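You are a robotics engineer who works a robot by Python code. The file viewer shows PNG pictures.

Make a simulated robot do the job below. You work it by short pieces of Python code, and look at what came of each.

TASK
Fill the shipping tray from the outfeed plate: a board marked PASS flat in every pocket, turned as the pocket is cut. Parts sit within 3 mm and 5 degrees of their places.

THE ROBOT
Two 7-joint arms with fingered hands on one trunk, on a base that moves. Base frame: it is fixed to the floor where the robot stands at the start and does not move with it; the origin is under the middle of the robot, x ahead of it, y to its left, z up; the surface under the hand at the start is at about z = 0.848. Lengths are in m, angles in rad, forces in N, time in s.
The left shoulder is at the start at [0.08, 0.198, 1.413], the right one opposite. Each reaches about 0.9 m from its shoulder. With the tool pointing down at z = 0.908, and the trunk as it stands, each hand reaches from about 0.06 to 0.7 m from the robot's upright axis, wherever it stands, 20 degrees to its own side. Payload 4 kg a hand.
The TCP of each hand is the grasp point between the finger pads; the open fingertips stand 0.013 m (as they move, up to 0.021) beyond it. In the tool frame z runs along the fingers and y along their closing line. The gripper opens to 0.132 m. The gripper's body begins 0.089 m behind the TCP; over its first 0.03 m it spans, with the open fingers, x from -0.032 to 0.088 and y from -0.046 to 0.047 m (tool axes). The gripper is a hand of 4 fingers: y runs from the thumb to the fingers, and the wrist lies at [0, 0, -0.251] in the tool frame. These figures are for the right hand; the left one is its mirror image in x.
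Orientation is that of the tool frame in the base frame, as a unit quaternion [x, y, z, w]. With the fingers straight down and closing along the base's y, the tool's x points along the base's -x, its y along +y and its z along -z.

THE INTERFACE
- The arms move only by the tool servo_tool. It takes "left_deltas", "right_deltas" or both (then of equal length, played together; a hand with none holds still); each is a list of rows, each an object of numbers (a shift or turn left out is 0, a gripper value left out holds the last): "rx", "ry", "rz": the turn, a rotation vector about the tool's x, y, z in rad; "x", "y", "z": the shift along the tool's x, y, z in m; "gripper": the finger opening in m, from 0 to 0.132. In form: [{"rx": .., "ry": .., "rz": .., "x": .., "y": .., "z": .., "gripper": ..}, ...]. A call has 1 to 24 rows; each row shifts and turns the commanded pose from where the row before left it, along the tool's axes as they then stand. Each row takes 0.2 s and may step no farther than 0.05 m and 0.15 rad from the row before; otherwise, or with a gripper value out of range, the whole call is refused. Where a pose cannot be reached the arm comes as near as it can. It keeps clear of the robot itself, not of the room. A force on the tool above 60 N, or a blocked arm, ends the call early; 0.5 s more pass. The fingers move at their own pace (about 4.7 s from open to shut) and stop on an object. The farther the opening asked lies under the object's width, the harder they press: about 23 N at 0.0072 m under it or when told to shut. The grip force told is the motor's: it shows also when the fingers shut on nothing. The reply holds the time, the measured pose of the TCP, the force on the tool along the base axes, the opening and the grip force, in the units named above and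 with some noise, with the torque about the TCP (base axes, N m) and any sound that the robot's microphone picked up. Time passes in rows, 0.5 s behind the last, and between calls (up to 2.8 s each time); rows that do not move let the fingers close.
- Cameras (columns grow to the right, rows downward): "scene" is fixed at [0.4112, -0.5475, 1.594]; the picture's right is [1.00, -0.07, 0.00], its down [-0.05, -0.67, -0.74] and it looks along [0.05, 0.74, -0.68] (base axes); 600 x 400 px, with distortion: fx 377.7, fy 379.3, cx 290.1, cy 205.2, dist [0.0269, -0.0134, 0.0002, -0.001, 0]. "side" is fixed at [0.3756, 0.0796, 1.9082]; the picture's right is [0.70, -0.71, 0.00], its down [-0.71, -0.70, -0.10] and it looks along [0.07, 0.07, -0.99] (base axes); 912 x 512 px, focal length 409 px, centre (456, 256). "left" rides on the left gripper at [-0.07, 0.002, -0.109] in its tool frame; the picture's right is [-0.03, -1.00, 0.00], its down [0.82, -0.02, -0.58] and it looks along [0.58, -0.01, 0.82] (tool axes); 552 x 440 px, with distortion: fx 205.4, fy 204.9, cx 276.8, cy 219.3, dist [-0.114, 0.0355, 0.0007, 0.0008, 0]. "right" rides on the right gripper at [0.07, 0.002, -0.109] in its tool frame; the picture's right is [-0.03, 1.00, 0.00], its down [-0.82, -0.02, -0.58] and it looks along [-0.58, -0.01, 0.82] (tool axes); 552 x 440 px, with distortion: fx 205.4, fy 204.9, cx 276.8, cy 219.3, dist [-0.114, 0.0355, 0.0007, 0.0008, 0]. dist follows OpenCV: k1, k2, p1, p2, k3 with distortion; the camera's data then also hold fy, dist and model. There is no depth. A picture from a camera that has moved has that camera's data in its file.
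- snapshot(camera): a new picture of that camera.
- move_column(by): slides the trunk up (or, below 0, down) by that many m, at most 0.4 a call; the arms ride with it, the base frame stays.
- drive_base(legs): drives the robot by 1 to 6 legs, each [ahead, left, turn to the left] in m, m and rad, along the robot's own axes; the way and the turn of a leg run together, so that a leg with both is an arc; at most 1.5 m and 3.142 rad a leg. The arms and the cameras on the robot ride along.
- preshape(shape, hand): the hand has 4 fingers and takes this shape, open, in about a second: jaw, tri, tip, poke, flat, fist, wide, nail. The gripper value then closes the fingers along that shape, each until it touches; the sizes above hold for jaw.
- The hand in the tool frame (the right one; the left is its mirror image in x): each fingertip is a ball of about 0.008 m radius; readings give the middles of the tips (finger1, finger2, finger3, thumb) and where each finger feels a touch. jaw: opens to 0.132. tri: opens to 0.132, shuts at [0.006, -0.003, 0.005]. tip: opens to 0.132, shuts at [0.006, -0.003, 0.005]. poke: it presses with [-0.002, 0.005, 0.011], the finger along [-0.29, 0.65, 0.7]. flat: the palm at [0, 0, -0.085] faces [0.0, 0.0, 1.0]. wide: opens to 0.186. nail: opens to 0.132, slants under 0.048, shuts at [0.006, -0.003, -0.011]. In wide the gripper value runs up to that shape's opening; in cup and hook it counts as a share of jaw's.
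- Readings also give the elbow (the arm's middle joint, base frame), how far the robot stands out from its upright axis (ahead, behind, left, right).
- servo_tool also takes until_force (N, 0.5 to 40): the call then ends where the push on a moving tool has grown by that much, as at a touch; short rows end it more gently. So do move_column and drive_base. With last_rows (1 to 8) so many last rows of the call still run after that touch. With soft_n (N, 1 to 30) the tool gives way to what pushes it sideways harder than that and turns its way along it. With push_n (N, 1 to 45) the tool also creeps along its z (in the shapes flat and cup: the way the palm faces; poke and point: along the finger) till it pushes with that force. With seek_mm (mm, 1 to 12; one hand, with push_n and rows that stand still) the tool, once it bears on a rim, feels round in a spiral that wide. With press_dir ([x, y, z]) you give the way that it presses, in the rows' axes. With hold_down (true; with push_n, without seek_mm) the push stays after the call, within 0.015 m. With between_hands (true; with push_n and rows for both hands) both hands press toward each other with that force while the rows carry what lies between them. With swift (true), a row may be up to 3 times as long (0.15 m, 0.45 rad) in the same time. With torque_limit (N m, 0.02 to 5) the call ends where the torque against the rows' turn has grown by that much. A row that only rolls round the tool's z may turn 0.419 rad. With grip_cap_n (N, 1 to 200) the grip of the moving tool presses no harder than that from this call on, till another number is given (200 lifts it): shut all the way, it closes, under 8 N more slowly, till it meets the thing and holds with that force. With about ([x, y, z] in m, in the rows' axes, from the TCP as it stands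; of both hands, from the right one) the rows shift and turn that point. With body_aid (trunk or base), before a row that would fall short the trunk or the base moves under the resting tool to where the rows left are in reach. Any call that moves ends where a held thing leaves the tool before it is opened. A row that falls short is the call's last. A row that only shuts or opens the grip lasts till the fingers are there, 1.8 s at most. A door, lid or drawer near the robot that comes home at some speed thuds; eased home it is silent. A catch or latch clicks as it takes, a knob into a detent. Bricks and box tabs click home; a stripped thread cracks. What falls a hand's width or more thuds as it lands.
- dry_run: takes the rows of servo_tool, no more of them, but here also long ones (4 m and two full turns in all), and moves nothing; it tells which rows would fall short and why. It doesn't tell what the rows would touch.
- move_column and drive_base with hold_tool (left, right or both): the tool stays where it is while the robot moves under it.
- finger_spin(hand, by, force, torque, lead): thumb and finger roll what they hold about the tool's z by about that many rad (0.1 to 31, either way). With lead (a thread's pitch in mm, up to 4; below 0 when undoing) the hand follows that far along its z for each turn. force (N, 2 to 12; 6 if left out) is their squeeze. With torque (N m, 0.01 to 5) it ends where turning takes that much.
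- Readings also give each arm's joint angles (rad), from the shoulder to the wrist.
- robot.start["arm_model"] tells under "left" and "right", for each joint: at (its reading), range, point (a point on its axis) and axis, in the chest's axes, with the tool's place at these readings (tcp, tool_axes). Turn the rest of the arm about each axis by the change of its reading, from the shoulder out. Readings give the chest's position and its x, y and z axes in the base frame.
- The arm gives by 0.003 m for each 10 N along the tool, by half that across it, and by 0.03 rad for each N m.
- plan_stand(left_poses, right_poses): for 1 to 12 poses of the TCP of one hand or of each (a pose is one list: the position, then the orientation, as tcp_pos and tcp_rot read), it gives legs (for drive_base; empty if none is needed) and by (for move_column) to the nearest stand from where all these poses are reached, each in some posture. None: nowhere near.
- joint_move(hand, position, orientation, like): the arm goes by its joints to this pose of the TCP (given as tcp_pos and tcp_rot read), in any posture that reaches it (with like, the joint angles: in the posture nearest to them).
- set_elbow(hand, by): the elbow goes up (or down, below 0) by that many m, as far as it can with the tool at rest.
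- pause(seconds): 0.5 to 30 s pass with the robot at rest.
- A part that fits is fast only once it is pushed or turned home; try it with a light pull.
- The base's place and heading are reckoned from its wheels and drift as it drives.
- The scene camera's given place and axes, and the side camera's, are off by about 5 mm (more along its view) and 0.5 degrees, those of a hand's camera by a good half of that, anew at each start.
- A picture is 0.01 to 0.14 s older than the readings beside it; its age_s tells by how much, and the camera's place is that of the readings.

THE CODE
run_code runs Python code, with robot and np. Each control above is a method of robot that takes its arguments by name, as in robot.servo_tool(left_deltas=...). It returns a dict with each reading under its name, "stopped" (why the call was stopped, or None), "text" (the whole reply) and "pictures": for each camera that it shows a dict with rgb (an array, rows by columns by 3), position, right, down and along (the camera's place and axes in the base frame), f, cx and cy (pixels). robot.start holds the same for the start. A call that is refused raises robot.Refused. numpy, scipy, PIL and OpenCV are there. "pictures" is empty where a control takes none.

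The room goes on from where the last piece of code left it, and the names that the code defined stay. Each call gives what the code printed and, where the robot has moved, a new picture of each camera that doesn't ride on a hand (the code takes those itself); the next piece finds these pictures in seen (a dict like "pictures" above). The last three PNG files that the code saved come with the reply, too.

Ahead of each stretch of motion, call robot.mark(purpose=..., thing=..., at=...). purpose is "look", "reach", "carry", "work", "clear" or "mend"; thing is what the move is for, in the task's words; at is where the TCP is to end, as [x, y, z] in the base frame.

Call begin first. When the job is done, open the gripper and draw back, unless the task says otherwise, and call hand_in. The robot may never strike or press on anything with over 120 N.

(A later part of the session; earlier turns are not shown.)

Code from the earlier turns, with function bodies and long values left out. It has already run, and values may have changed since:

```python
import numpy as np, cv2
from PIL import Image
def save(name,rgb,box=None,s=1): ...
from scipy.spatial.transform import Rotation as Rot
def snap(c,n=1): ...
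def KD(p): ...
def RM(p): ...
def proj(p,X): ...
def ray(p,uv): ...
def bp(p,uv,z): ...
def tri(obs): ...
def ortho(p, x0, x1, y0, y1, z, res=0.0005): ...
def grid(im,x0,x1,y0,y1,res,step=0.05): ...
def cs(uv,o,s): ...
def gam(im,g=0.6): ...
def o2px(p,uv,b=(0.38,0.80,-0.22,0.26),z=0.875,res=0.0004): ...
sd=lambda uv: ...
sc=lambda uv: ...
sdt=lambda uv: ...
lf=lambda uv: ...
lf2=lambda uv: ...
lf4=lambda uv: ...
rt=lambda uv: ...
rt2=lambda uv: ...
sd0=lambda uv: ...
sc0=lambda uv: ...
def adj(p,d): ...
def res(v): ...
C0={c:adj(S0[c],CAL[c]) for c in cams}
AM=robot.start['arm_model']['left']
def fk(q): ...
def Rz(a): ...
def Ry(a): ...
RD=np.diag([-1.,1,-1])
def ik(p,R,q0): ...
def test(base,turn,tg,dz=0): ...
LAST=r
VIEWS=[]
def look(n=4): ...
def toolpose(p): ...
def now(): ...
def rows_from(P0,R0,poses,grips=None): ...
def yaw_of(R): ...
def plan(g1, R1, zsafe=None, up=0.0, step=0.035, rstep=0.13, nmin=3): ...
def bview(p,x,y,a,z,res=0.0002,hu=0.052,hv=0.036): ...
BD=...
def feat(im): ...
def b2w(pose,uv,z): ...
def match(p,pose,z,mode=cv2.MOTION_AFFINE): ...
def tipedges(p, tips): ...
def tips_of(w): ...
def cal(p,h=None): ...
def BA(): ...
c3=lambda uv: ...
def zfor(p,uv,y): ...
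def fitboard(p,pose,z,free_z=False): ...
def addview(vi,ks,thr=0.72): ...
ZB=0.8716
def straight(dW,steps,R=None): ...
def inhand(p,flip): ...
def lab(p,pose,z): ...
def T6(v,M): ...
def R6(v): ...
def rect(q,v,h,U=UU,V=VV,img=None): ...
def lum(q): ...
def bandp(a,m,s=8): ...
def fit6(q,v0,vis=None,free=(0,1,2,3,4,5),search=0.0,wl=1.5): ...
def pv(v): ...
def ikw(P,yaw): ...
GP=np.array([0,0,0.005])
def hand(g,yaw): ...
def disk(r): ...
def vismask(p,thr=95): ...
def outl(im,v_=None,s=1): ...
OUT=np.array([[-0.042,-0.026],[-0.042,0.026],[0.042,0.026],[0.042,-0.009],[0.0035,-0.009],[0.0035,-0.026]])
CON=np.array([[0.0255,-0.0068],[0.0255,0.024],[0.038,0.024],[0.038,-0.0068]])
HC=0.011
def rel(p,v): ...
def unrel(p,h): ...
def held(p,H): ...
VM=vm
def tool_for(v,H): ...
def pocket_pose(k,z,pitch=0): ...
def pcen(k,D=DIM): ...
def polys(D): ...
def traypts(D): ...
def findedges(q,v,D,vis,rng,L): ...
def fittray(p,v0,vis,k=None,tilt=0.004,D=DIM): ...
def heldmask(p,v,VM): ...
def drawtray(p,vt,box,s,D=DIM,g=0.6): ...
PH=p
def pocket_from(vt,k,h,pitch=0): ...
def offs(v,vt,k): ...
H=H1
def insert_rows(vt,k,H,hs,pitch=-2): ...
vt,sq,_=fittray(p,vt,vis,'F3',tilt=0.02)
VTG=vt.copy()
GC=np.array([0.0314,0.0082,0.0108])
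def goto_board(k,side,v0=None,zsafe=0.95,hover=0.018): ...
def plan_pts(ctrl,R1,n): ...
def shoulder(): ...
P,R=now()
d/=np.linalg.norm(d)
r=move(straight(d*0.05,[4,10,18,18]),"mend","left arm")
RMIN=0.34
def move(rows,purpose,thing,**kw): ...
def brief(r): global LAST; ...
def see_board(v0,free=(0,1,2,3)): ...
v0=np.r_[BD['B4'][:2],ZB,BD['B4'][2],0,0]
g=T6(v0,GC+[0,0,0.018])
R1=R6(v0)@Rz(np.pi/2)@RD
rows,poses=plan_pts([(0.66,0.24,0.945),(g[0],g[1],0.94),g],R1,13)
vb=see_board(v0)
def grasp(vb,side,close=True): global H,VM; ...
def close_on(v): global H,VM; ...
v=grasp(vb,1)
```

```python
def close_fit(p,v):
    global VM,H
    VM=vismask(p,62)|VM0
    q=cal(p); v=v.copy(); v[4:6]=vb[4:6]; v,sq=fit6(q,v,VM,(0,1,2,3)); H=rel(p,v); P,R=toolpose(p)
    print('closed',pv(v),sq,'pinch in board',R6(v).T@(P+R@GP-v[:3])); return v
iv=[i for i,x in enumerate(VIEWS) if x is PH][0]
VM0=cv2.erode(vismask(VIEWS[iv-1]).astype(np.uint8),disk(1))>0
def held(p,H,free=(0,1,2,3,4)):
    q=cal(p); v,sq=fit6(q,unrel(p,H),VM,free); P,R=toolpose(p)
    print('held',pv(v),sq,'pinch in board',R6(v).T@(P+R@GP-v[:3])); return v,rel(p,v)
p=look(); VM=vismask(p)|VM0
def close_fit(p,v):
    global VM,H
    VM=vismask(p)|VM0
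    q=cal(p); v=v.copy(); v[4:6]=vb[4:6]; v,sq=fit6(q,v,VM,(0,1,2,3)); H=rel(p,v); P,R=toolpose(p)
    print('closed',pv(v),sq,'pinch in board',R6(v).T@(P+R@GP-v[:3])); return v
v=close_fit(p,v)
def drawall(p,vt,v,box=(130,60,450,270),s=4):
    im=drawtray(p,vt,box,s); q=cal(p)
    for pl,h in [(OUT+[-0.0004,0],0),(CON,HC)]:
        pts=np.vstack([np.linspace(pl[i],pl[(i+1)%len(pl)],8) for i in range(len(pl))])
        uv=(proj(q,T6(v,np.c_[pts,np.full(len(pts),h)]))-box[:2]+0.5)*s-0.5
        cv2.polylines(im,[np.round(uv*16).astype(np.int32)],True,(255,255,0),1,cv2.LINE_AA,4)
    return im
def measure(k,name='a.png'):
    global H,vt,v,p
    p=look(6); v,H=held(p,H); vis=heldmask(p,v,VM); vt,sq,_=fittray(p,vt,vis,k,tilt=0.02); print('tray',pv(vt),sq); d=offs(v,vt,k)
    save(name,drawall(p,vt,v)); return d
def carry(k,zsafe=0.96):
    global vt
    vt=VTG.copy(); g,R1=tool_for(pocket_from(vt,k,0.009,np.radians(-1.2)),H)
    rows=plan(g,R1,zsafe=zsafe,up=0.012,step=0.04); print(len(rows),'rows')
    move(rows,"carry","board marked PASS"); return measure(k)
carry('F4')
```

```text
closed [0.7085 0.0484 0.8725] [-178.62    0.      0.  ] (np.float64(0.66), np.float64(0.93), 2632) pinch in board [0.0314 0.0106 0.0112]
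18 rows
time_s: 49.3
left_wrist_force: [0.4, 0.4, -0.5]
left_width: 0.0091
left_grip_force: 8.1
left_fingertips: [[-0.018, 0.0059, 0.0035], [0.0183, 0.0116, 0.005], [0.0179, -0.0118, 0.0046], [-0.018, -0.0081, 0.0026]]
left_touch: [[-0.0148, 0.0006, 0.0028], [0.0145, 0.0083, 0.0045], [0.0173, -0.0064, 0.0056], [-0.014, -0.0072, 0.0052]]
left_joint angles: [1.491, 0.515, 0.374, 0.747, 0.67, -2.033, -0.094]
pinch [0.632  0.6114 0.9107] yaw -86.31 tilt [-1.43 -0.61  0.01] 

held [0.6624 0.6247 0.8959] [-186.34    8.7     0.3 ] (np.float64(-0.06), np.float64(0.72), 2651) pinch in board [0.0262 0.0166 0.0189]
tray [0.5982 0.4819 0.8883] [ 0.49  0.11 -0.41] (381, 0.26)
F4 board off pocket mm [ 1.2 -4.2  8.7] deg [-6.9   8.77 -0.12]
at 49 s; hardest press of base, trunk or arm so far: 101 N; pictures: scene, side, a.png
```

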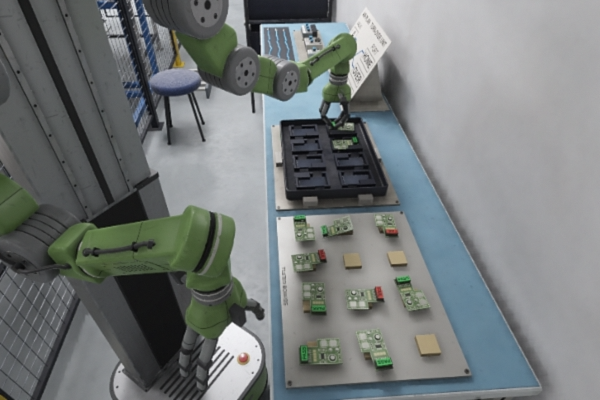

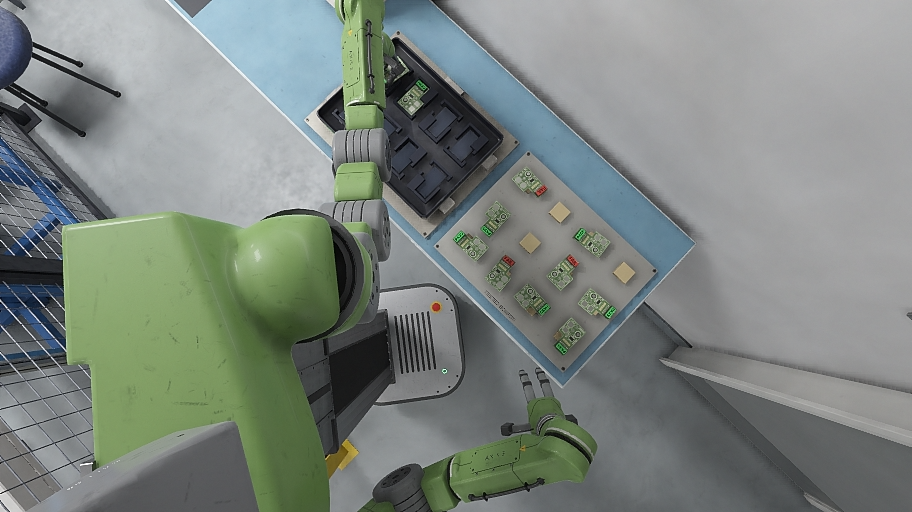

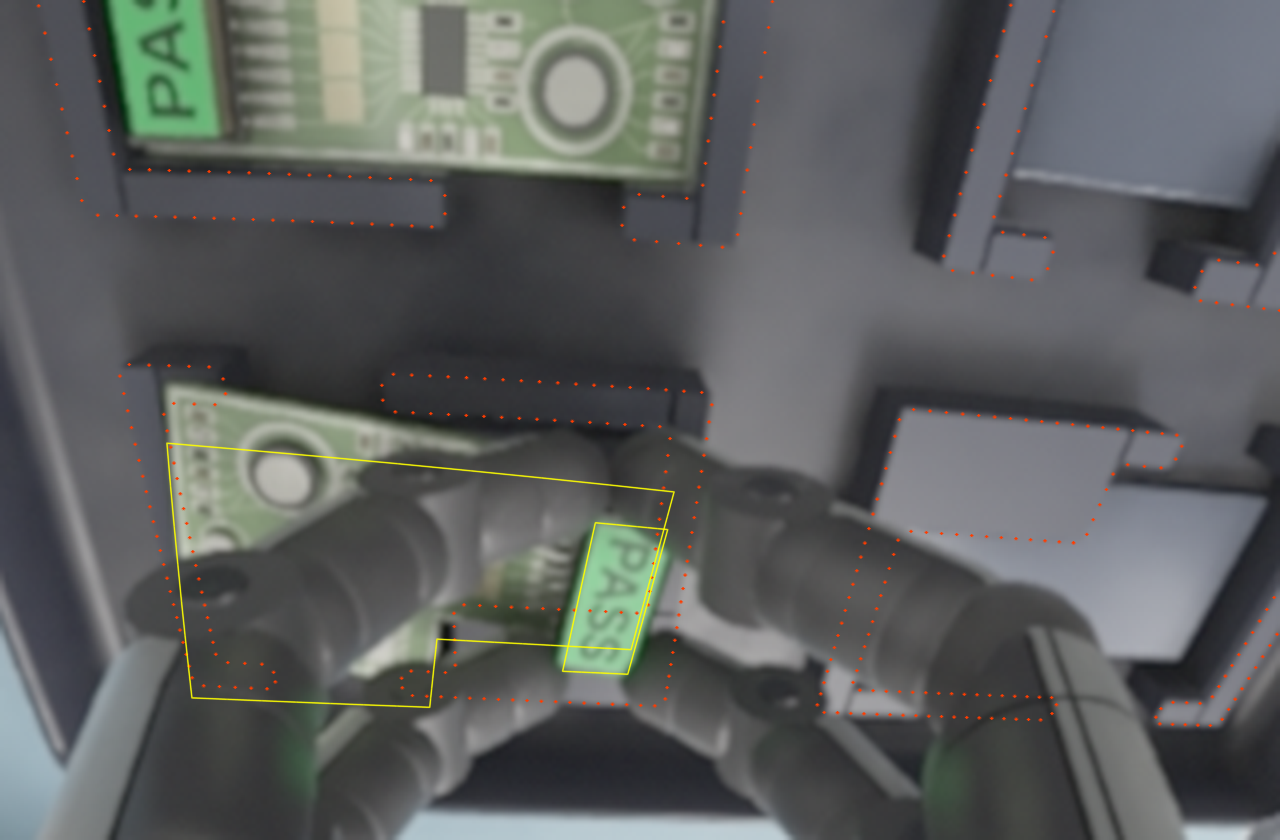

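```python
def held(p,H,free=(0,1,2,3,4),yaws=None):
    q=cal(p); P,R=toolpose(p); v0=unrel(p,H); v,sq=fit6(q,v0,VM,free)
    if sq[0]<0.5 or yaws is not None:
        for dy in (yaws if yaws is not None else [-9,-6,-3,3,6,9]):
            w=v0.copy(); c=T6(v0,GC); w[3]+=np.radians(dy); w[:3]+=c-T6(w,GC)
            w,s2=fit6(q,w,VM,(0,1,3),search=0.003); w,s2=fit6(q,w,VM,free)
            if s2[0]+s2[1]>sq[0]+sq[1]: v,sq=w,s2
    print('held',pv(v),sq,'pinch in board',R6(v).T@(P+R@GP-v[:3])); return v,rel(p,v)
pold=p; p=look(6); print('change',np.abs(p['rgb']-pold['rgb'])[150:240,160:320].mean())
v0=pocket_from(vt,'F4',0.009); v0[3]+=np.radians(-8); v0[1]-=0.004
v,H=held(p,rel(p,v0),yaws=[-2,0,2]); offs(v,vt,'F4')
v6,H6=held(p,H,(0,1,2,3,4,5)); offs(v6,vt,'F4')
held(pold,H)
save('a.png',drawall(p,vt,v6,(150,130,350,260),6.5))
w,sq=fit6(cal(p),pocket_from(vt,'F3',-0.004)); print(sq); offs(w,vt,'F3')
```

```text
change 0.70035887
held [0.6624 0.6181 0.8993] [170.65   0.75   0.41] (np.float64(0.49), np.float64(0.77), 2934) pinch in board [0.0287 0.0116 0.0118]
F4 board off pocket mm [ 1.3  2.4 12. ] deg [-9.85  0.79 -0.01]
held [0.662  0.617  0.8997] [171.86  -0.73   4.35] (np.float64(0.66), np.float64(0.82), 2945) pinch in board [0.029  0.0106 0.0099]
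F4 board off pocket mm [ 1.7  3.5 12.4] deg [-8.62 -0.68  3.93]
held [0.6623 0.6181 0.8993] [170.67   0.72   0.41] (np.float64(0.49), np.float64(0.77), 2936) pinch in board [0.0287 0.0116 0.0117]
(np.float64(0.6), np.float64(0.91), 10595)
F3 board off pocket mm [-1.2  0.  -4.6] deg [ 0.37 -2.8   2.33]
at 49 s; hardest press of base, trunk or arm so far: 101 N; pictures: a.png
```

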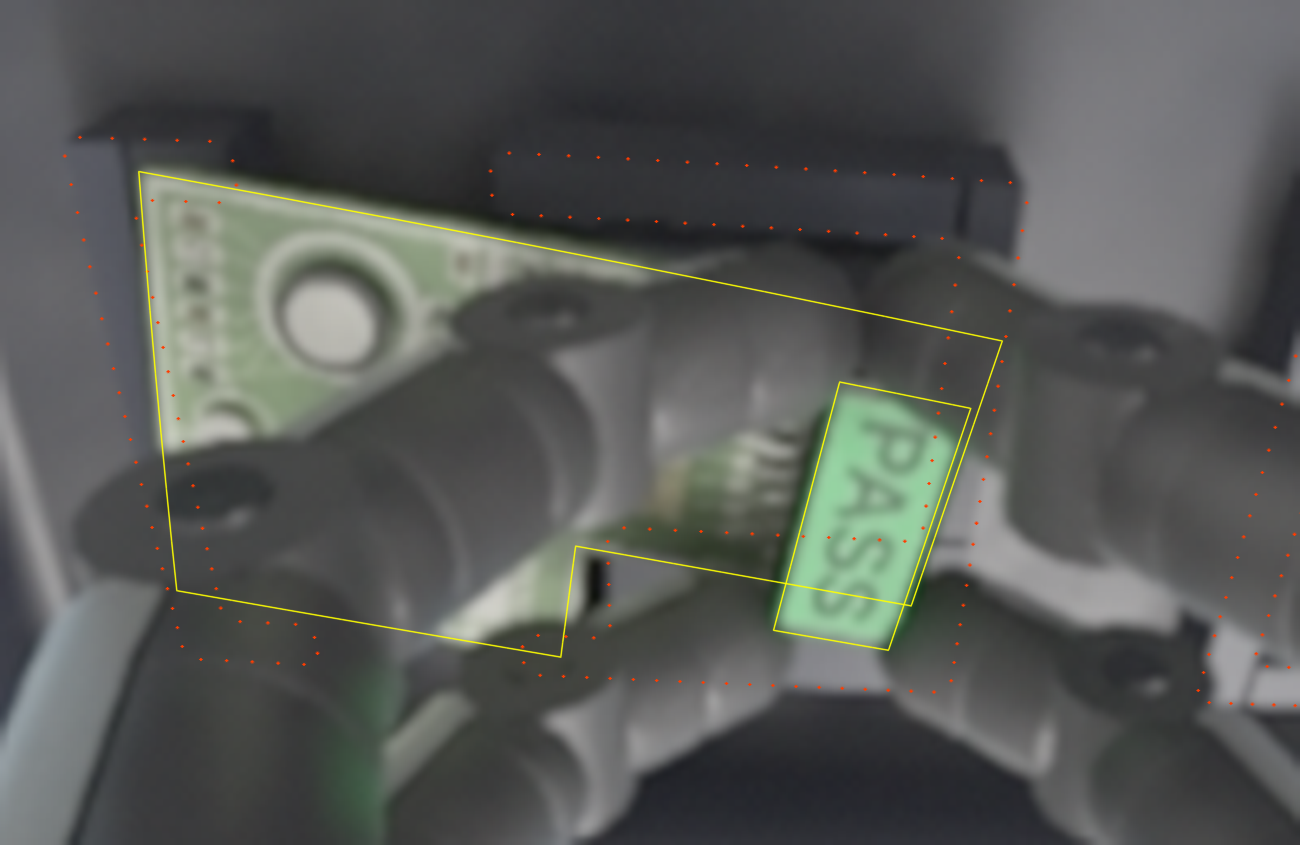

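```python
def tipmask(p,VM):
    q=cal(p); P,R=toolpose(p); m=VM.astype(np.uint8).copy()
    for t in LAST['left_fingertips']:
        if t[0]>0: continue
        X=P+R@np.array(t); uv=proj(q,X); rad=0.0095*205/np.linalg.norm(X-q['position'])
        cv2.circle(m,tuple(int(x) for x in np.round(uv)),int(round(rad)),0,-1)
    return m>0
VM=tipmask(p,VM)
v,H=held(p,H6,(0,1,2,3,4,5)); offs(v,vt,'F4')
g,R1=tool_for(pocket_from(vt,'F4',0.0075,np.radians(-1.2)),H)
move(plan(g,R1,step=0.006,rstep=0.05),"carry","board marked PASS")
def measure(k,name='a.png',box=(130,60,450,270),s=4):
    global H,vt,v,p,VM
    p=look(6); VM=tipmask(p,VM); v,H=held(p,H,(0,1,2,3,4,5)); vis=heldmask(p,v,VM); vt,sq,_=fittray(p,vt,vis,k,tilt=0.02); print('tray',pv(vt),sq); d=offs(v,vt,k)
    save(name,drawall(p,vt,v,box,s)); return d
measure('F4',box=(150,130,350,260),s=6.5)
save('b.png',gam(p['rgb'],0.55),(150,130,350,260),6.5)
```

```text
held [0.662  0.617  0.8998] [171.92  -0.8    4.21] (np.float64(0.66), np.float64(0.93), 2950) pinch in board [0.029  0.0105 0.0098]
F4 board off pocket mm [ 1.7  3.5 12.5] deg [-8.57 -0.75  3.79]
time_s: 50.8
left_wrist_force: [0.1, 0.0, 0.0]
left_width: 0.0091
left_grip_force: 7.6
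left_fingertips: [[-0.018, 0.0059, 0.0035], [0.0183, 0.0116, 0.005], [0.0179, -0.0118, 0.0046], [-0.018, -0.0081, 0.0026]]
left_touch: [[-0.0153, 0.0009, 0.0036], [0.0146, 0.0082, 0.0051], [0.0165, -0.0057, 0.0054], [-0.0141, -0.0069, 0.0053]]
left_joint angles: [1.463, 0.473, 0.384, 0.778, 0.592, -1.977, 0.044]
pinch [0.6362 0.611  0.9023] yaw -77.98 tilt [-1.12  3.3  -0.03] 

held [0.665  0.6216 0.8917] [-179.81   -1.21    0.4 ] (np.float64(0.65), np.float64(0.92), 2946) pinch in board [0.029  0.0105 0.0099]
tray [0.5988 0.4823 0.8864] [ 0.71  0.08 -0.38] (341, 0.27)
F4 board off pocket mm [-1.4 -0.4  6.3] deg [-0.51 -1.13  0.01]
at 51 s; hardest press of base, trunk or arm so far: 101 N; pictures: scene, side, a.png, b.png
```

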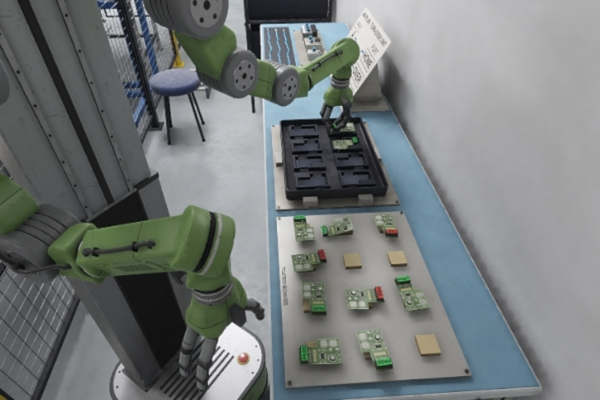

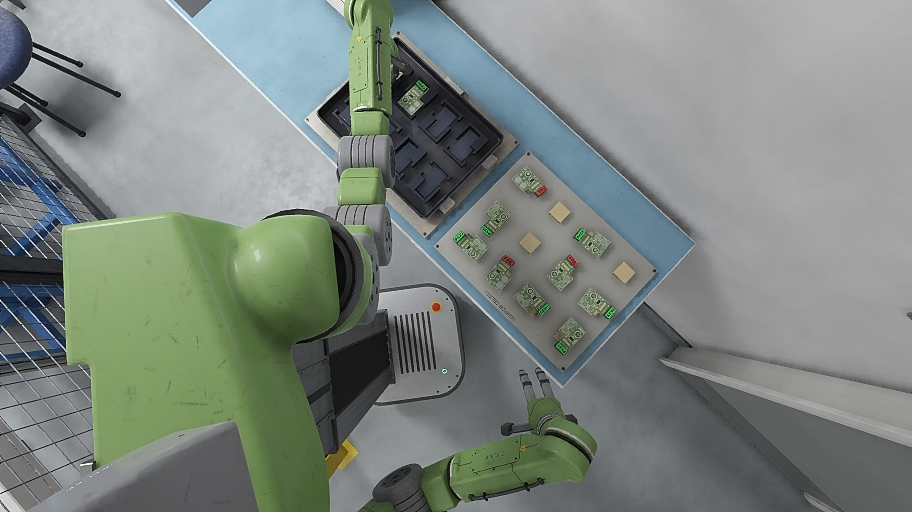

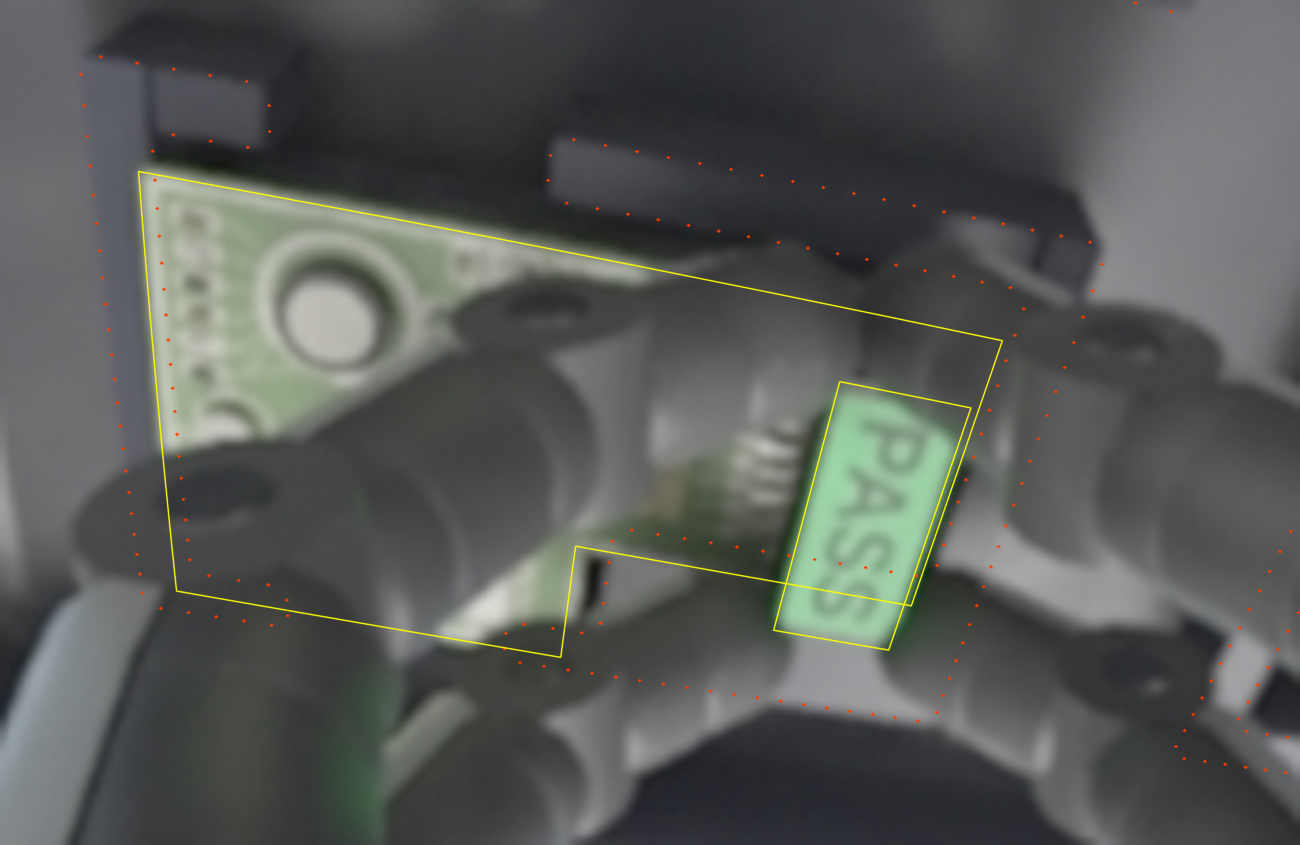

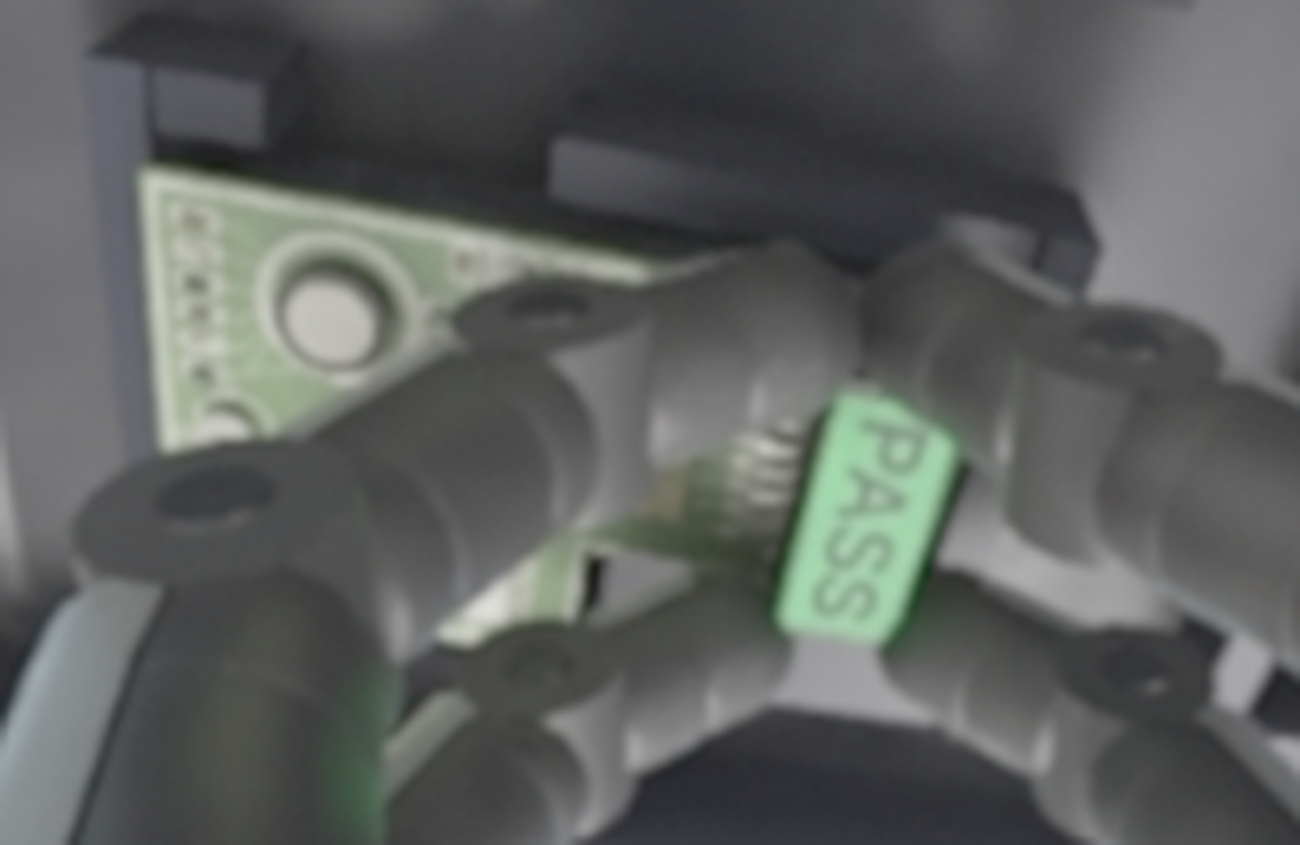

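```python
def insert(k,pitch=-1.2):
    d,e=offs(v,vt,k); h0=d[2]
    hs=([h0-0.0015] if h0>0.0075 else [])+[min(0.0055,h0-0.0007),0.0035,0.0015,0,-0.001,-0.002,-0.003,-0.004]
    move(insert_rows(vt,k,H,hs,pitch),"carry","board marked PASS",until_force=2.0)
    return measure(k,box=(150,100,430,270),s=4.6)
insert('F4')
```

```text
F4 board off pocket mm [-1.4 -0.4  6.3] deg [-0.51 -1.13  0.01]
time_s: 52.6
left_wrist_force: [-0.4, 0.3, 0.0]
left_width: 0.0091
left_grip_force: 8.0
left_fingertips: [[-0.018, 0.0059, 0.0035], [0.0183, 0.0116, 0.005], [0.0181, -0.0112, 0.0058], [-0.018, -0.0081, 0.0026]]
left_touch: [[-0.0151, 0.0015, 0.003], [0.0146, 0.0084, 0.0052], [0.018, -0.006, 0.0049], [-0.0145, -0.0069, 0.0049]]
left_joint angles: [1.463, 0.473, 0.375, 0.773, 0.581, -1.96, 0.049]
stopped in row 6 (left hand): the force on the tool changed by as much as was asked; the commanded pose now lies on the row's line, as far along as the tool got
pinch [0.6349 0.6112 0.8967] yaw -77.26 tilt [-1.25  3.24 -0.04] 

held [0.6636 0.622  0.8859] [-179.38   -1.29    0.64] (np.float64(0.64), np.float64(0.91), 2952) pinch in board [0.0291 0.0106 0.01  ]
tray [0.5989 0.4836 0.8869] [ 0.63 -0.08 -0.08] (305, 0.28)
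F4 board off pocket mm [ 0.4  0.3 -0.9] deg [-0.01 -1.37  0.56]
at 53 s; hardest press of base, trunk or arm so far: 101 N; pictures: scene, side, a.png
```

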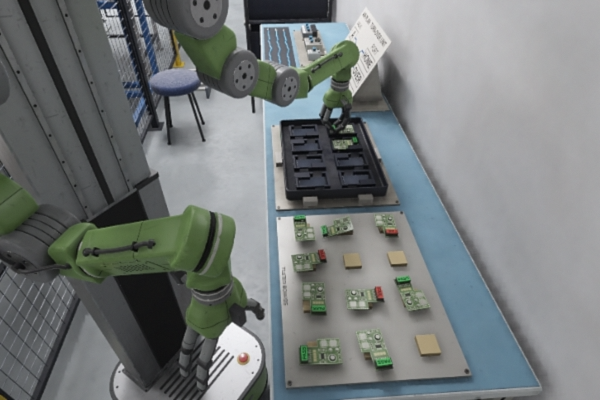

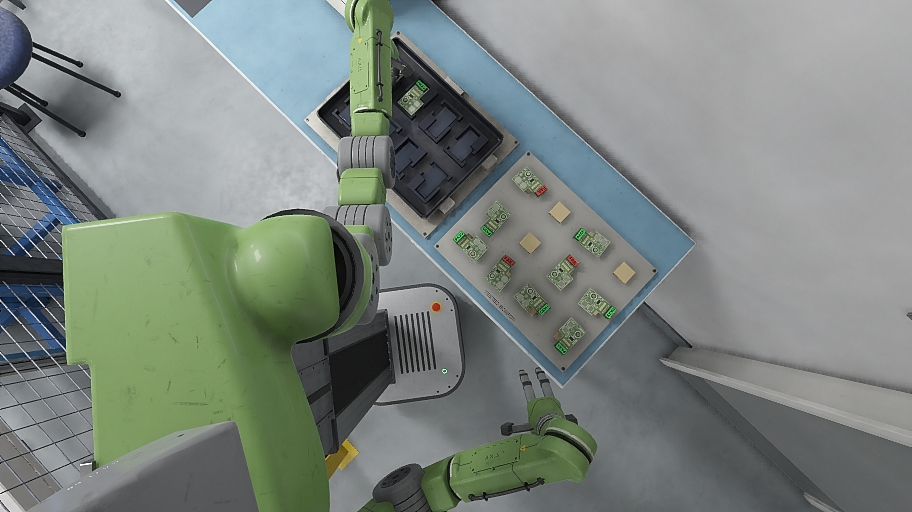

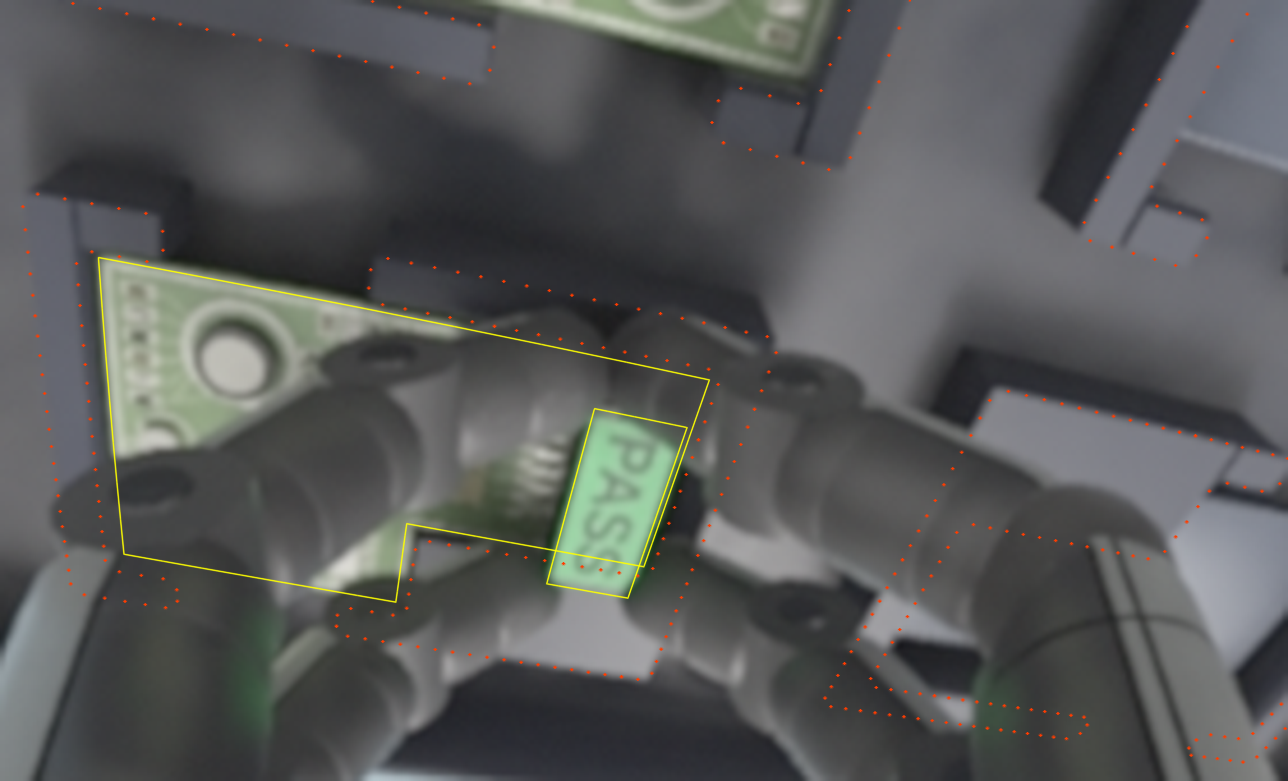

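```python
def release(k):
    global p,vt,v
    move([{'gripper':0.028}],"clear","board marked PASS")
    p=look(6); vm=cv2.erode(tipmask(p,VM).astype(np.uint8),disk(3))>0; v=pocket_from(vt,k,-0.0042)
    vt,sq,_=fittray(p,vt,heldmask(p,v,vm),k,tilt=0.02)
    v,sq=fit6(cal(p),pocket_from(vt,k,-0.0042),vm); print(sq); d=offs(v,vt,k)
    save('b.png',drawall(p,vt,v,(150,100,430,270),4.6)); return d
release('F4')
```

```text
time_s: 53.9
left_wrist_force: [-0.4, 1.4, 2.6]
left_mean force: [-0.25, 0.13, 1.78]
left_width: 0.0294
left_grip_force: 5.2
left_fingertips: [[-0.0178, 0.0251, 0.0058], [0.018, 0.0223, 0.005], [0.0176, -0.0224, 0.0054], [-0.0177, -0.0227, 0.0049]]
left_touch: [-, [0.0169, 0.021, 0.0158], -, [-0.0197, -0.0247, 0.014]]
left_joint angles: [1.463, 0.471, 0.377, 0.775, 0.581, -1.96, 0.049]
pinch [0.6342 0.6099 0.897 ] yaw -77.22 tilt [-1.18  3.32 -0.03] 

(np.float64(0.36), np.float64(0.97), 2249)
F4 board off pocket mm [ 0.2  0.6 -4.1] deg [-0.29 -0.03  0.64]
at 54 s; hardest press of base, trunk or arm so far: 101 N; pictures: scene, side, b.png
```

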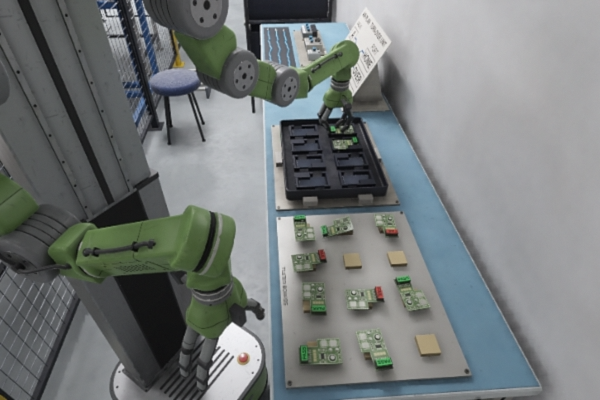

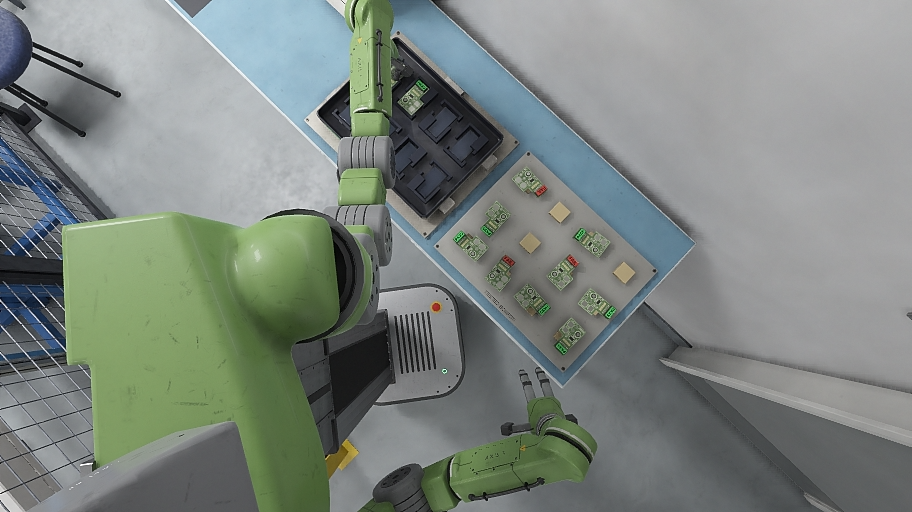

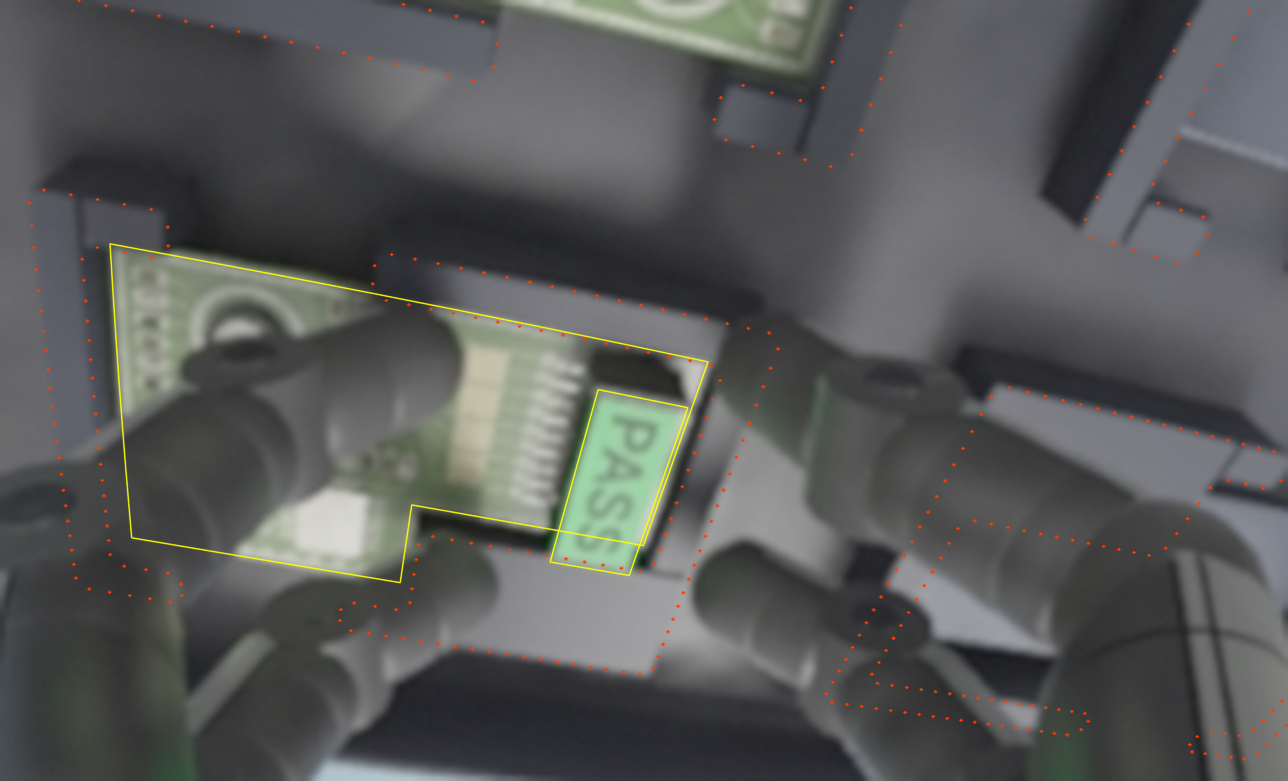

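```python
def plan(g1,R1,zsafe=None,up=0.0,step=0.035,rstep=0.13,nmin=3,rmin=0.39):
    P0,R0=now(); g0=P0+R0@GP; g1=np.array(g1,float)
    y0,y1=yaw_of(R0),yaw_of(R1); A0=Rz(-y0)@R0; A1=Rz(-y1)@R1; w=Rot.from_matrix(A1@A0.T).as_rotvec()
    t=np.linspace(0,1,600)[:,None]
    if zsafe is None:
        G=g0+(g1-g0)*t; S=t[:,0]
    else:
        a=g0+[0,0,up]; b=np.r_[a[:2],zsafe]; c=np.r_[g1[:2],zsafe]; Sh=shoulder()
        n_=np.array([c[1]-b[1],b[0]-c[0],0]); n_/=np.linalg.norm(n_); n_*=np.sign(n_@(b-Sh))
        B=[(1-t)**5,5*t*(1-t)**4,10*t**2*(1-t)**3,10*t**3*(1-t)**2,5*t**4*(1-t),t**5]
        rr=lambda X:np.linalg.norm((X-Sh)[...,:2],axis=-1); need=min(rmin,rr(b)-0.001,rr(c)-0.001)
        for bul in np.arange(0,0.3,0.005):
            G=B[0]*a+B[1]*b+B[2]*(b*0.8+c*0.2+n_*bul)+B[3]*(b*0.2+c*0.8+n_*bul)+B[4]*c+B[5]*g1
            if rr(G).min()>=need: break
        S=(0.2*B[2]+0.8*B[3]+B[4]+B[5])[:,0]
        if up>0:
            tt=np.linspace(0,1,40)[:-1,None]; G=np.r_[g0+(a-g0)*tt,G]; S=np.r_[np.zeros(39),S]
    Rs=[Rz(y0+(y1-y0)*s)@Rot.from_rotvec(w*s).as_matrix()@A0 for s in S]
    Ps=np.array([g-R@GP for g,R in zip(G,Rs)])
    dP=np.diff(Ps,axis=0)*([1,1,1] if zsafe is None else [1,1,1.8])
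    dl=np.linalg.norm(dP,axis=1)/step
    dr=np.array([np.linalg.norm(Rot.from_matrix(Rs[i].T@Rs[i+1]).as_rotvec()) for i in range(len(S)-1)])/rstep
    c=np.r_[0,np.cumsum(np.maximum(dl,dr))]
    n=min(24,max(nmin,int(np.ceil(c[-1]+1.8))))
    wt=np.ones(n)
    if n>=5: wt[:2]=[.35,.75]; wt[-2:]=[.75,.35]
    elif n>=3: wt[0]=wt[-1]=0.6
    u=np.cumsum(wt)/wt.sum()*c[-1]
    idx=np.minimum(np.searchsorted(c,u-1e-9),len(c)-1); idx[-1]=len(c)-1
    rows=rows_from(P0,R0,[(Ps[i],Rs[i]) for i in idx])
    ml=max(np.linalg.norm([w_[k] for k in 'xyz']) for w_ in rows); mr=max(np.linalg.norm([w_[k] for k in('rx','ry','rz')]) for w_ in rows)
    assert ml<0.05 and mr<0.15,(ml,mr)
    return rows
def goto_board(k,side,v0=None,zsafe=0.945,hover=0.018):
    v0=np.r_[BD[k][:2],ZB,BD[k][2],0,0] if v0 is None else v0
    g=T6(v0,GC+[0,side*0.0006,hover]); R1=R6(v0)@Rz(side*np.pi/2)@RD
    rows=plan(g,R1,zsafe=zsafe,up=0.008,step=0.042); rows[0]['gripper']=0.028
    print(len(rows),'rows'); move(rows,"reach","board marked PASS"); return see_board(v0)
o=fit6(C0['side'],np.r_[0.597,-0.188,0.8721,np.radians(-87),0,0],None,(0,1,3),search=0.004); print(pv(o[0]),o[1])
o=fit6(C0['side'],np.r_[0.496,-0.063,0.8721,np.radians(-93),0,0],None,(0,1,3),search=0.004); print(pv(o[0]),o[1])
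BD['B8']=[0.6025,-0.1835,np.radians(-86.7)]
vb=goto_board('B8',-1)
```

```text
[ 0.6018 -0.1885  0.8721] [-85.58   0.     0.  ] (np.float64(0.72), np.float64(0.66), 11517)
[ 0.4955 -0.0642  0.8721] [-93.71   0.     0.  ] (np.float64(0.72), np.float64(0.68), 11517)
24 rows
time_s: 54.9
left_wrist_force: [0.4, -0.8, 0.3]
left_width: 0.0274
left_grip_force: 0.0
left_fingertips: [[-0.0182, 0.0219, 0.0054], [0.0181, 0.0205, 0.0051], [0.0176, -0.0224, 0.0054], [-0.0181, -0.0219, 0.0058]]
left_joint angles: [1.407, 0.339, 0.52, 0.873, 0.665, -2.119, 0.12]
stopped in row 3 (left hand): the held thing left the tool; the commanded pose is now the measured one
pinch [0.6428 0.5766 0.9232] yaw -80.92 tilt [-1.17  3.57 -0.04] 

Traceback (most recent call last):
  File "code45", line 43, in <module>
    vb=goto_board('B8',-1)
  File "code45", line 39, in goto_board
    print(len(rows),'rows'); move(rows,"reach","board marked PASS"); return see_board(v0)
                             ~~~~^^^^^^^^^^^^^^^^^^^^^^^^^^^^^^^^^^
  File "code38", line 12, in move
    if 'leant' in r['text'] or (r['stopped'] and 'as much as was asked' not in r['stopped']): raise RuntimeError('unexpected stop or contact')
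                                                                                              ^^^^^^^^^^^^^^^^^^^^^^^^^^^^^^^^^^^^^^^^^^^^^^^^
RuntimeError: unexpected stop or contact
at 55 s; hardest press of base, trunk or arm so far: 101 N; pictures: scene, side
```

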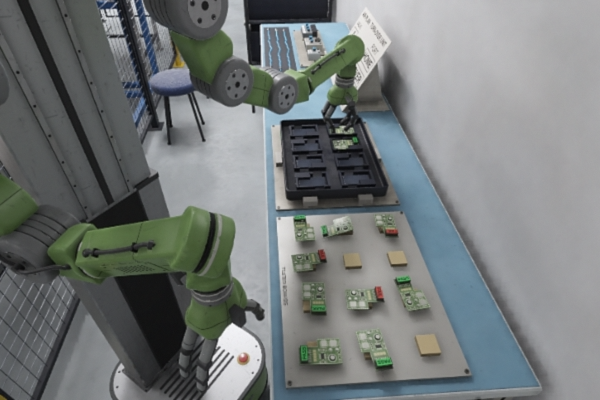

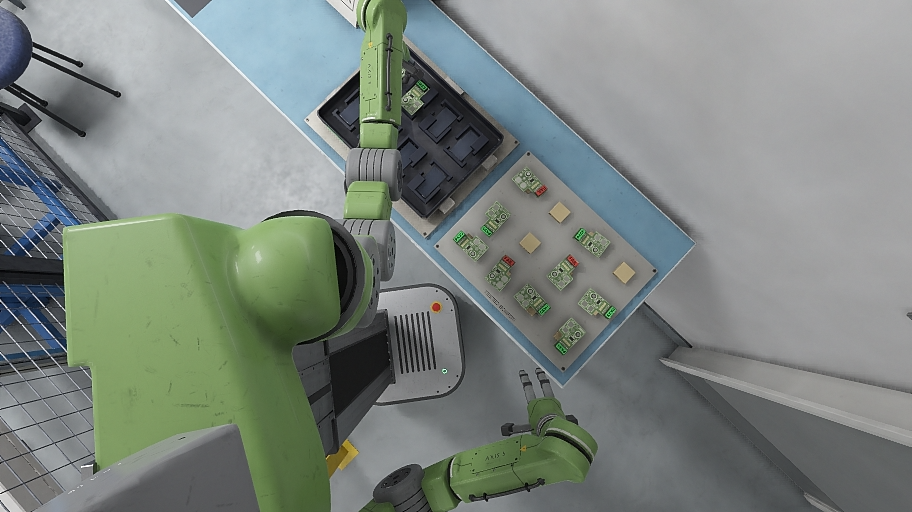

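```python
p=look(6); VMO=vismask([x for x in VIEWS if abs(x['position'][2]-1.018)<0.003 and abs(x['position'][0]-0.665)<0.01][0],75)
VMO=cv2.erode(VMO.astype(np.uint8),disk(2))>0
def check(p,ks,vm):
    vt_,sq,_=fittray(p,VTG,vm,None,tilt=0.02); print('tray',pv(vt_),sq); ims=[]
    for k in ks:
        vk,_,_=fittray(p,vt_,vm,k,tilt=0.02)
        w,sq=fit6(cal(p),pocket_from(vk,k,-0.0042),vm); print(sq,end=' '); offs(w,vk,k)
    return vt_
vt_=check(p,['F3','F4'],VMO); save('a.png',drawtray(p,vt_,(0,0,552,340),2.4))
```

```text
tray [0.5998 0.4822 0.8858] [ 0.59  0.15 -0.46] (463, 0.26)
(np.float64(0.86), np.float64(0.95), 11517) F3 board off pocket mm [-1.3 -0.3 -3.8] deg [-0.    0.21 -0.51]
(np.float64(0.82), np.float64(0.91), 2817) F4 board off pocket mm [ 0.3  0.1 -3.9] deg [-0.94  1.48  0.25]
at 55 s; hardest press of base, trunk or arm so far: 101 N; pictures: a.png
```

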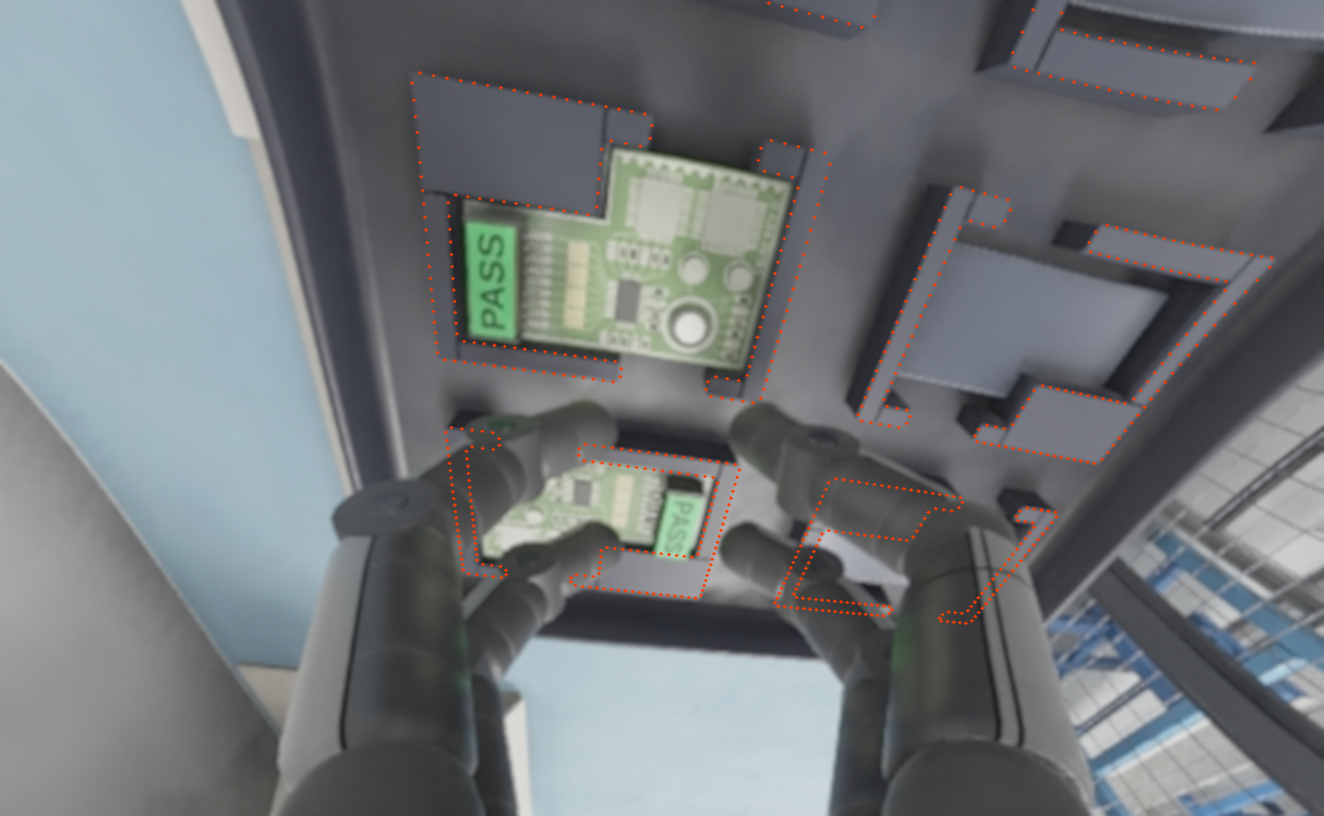

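```python
BD['B8']=[0.6025,-0.184,np.radians(-85.5)]
v0=np.r_[BD['B8'][:2],ZB,BD['B8'][2],0,0]; g=T6(v0,GC+[0,0,0.018]); R1=R6(v0)@Rz(-np.pi/2)@RD
rows=plan(g,R1,zsafe=0.945,step=0.042); print(len(rows))
move(rows,"reach","board marked PASS"); vb=see_board(v0)
```

```text
22
time_s: 60.4
left_wrist_force: [-0.5, 0.4, 0.5]
left_width: 0.0273
left_grip_force: 0.1
left_fingertips: [[-0.0182, 0.0219, 0.0054], [0.0172, 0.0216, 0.0049], [0.0176, -0.0224, 0.0054], [-0.0181, -0.0219, 0.0058]]
left_joint angles: [-0.246, 0.483, 0.433, 0.684, 0.637, -1.948, 0.044]
pinch [ 0.6101 -0.214   0.8998] yaw -175.37 tilt [ 0.1  -0.17 -0.  ] 

board [ 0.6027 -0.1819  0.872 ] [-85.52   0.     0.  ] (np.float64(0.85), np.float64(0.94), 4783) grasp [ 0.6133 -0.2126  0.8828]
at 60 s; hardest press of base, trunk or arm so far: 101 N; pictures: scene, side, a.png
```

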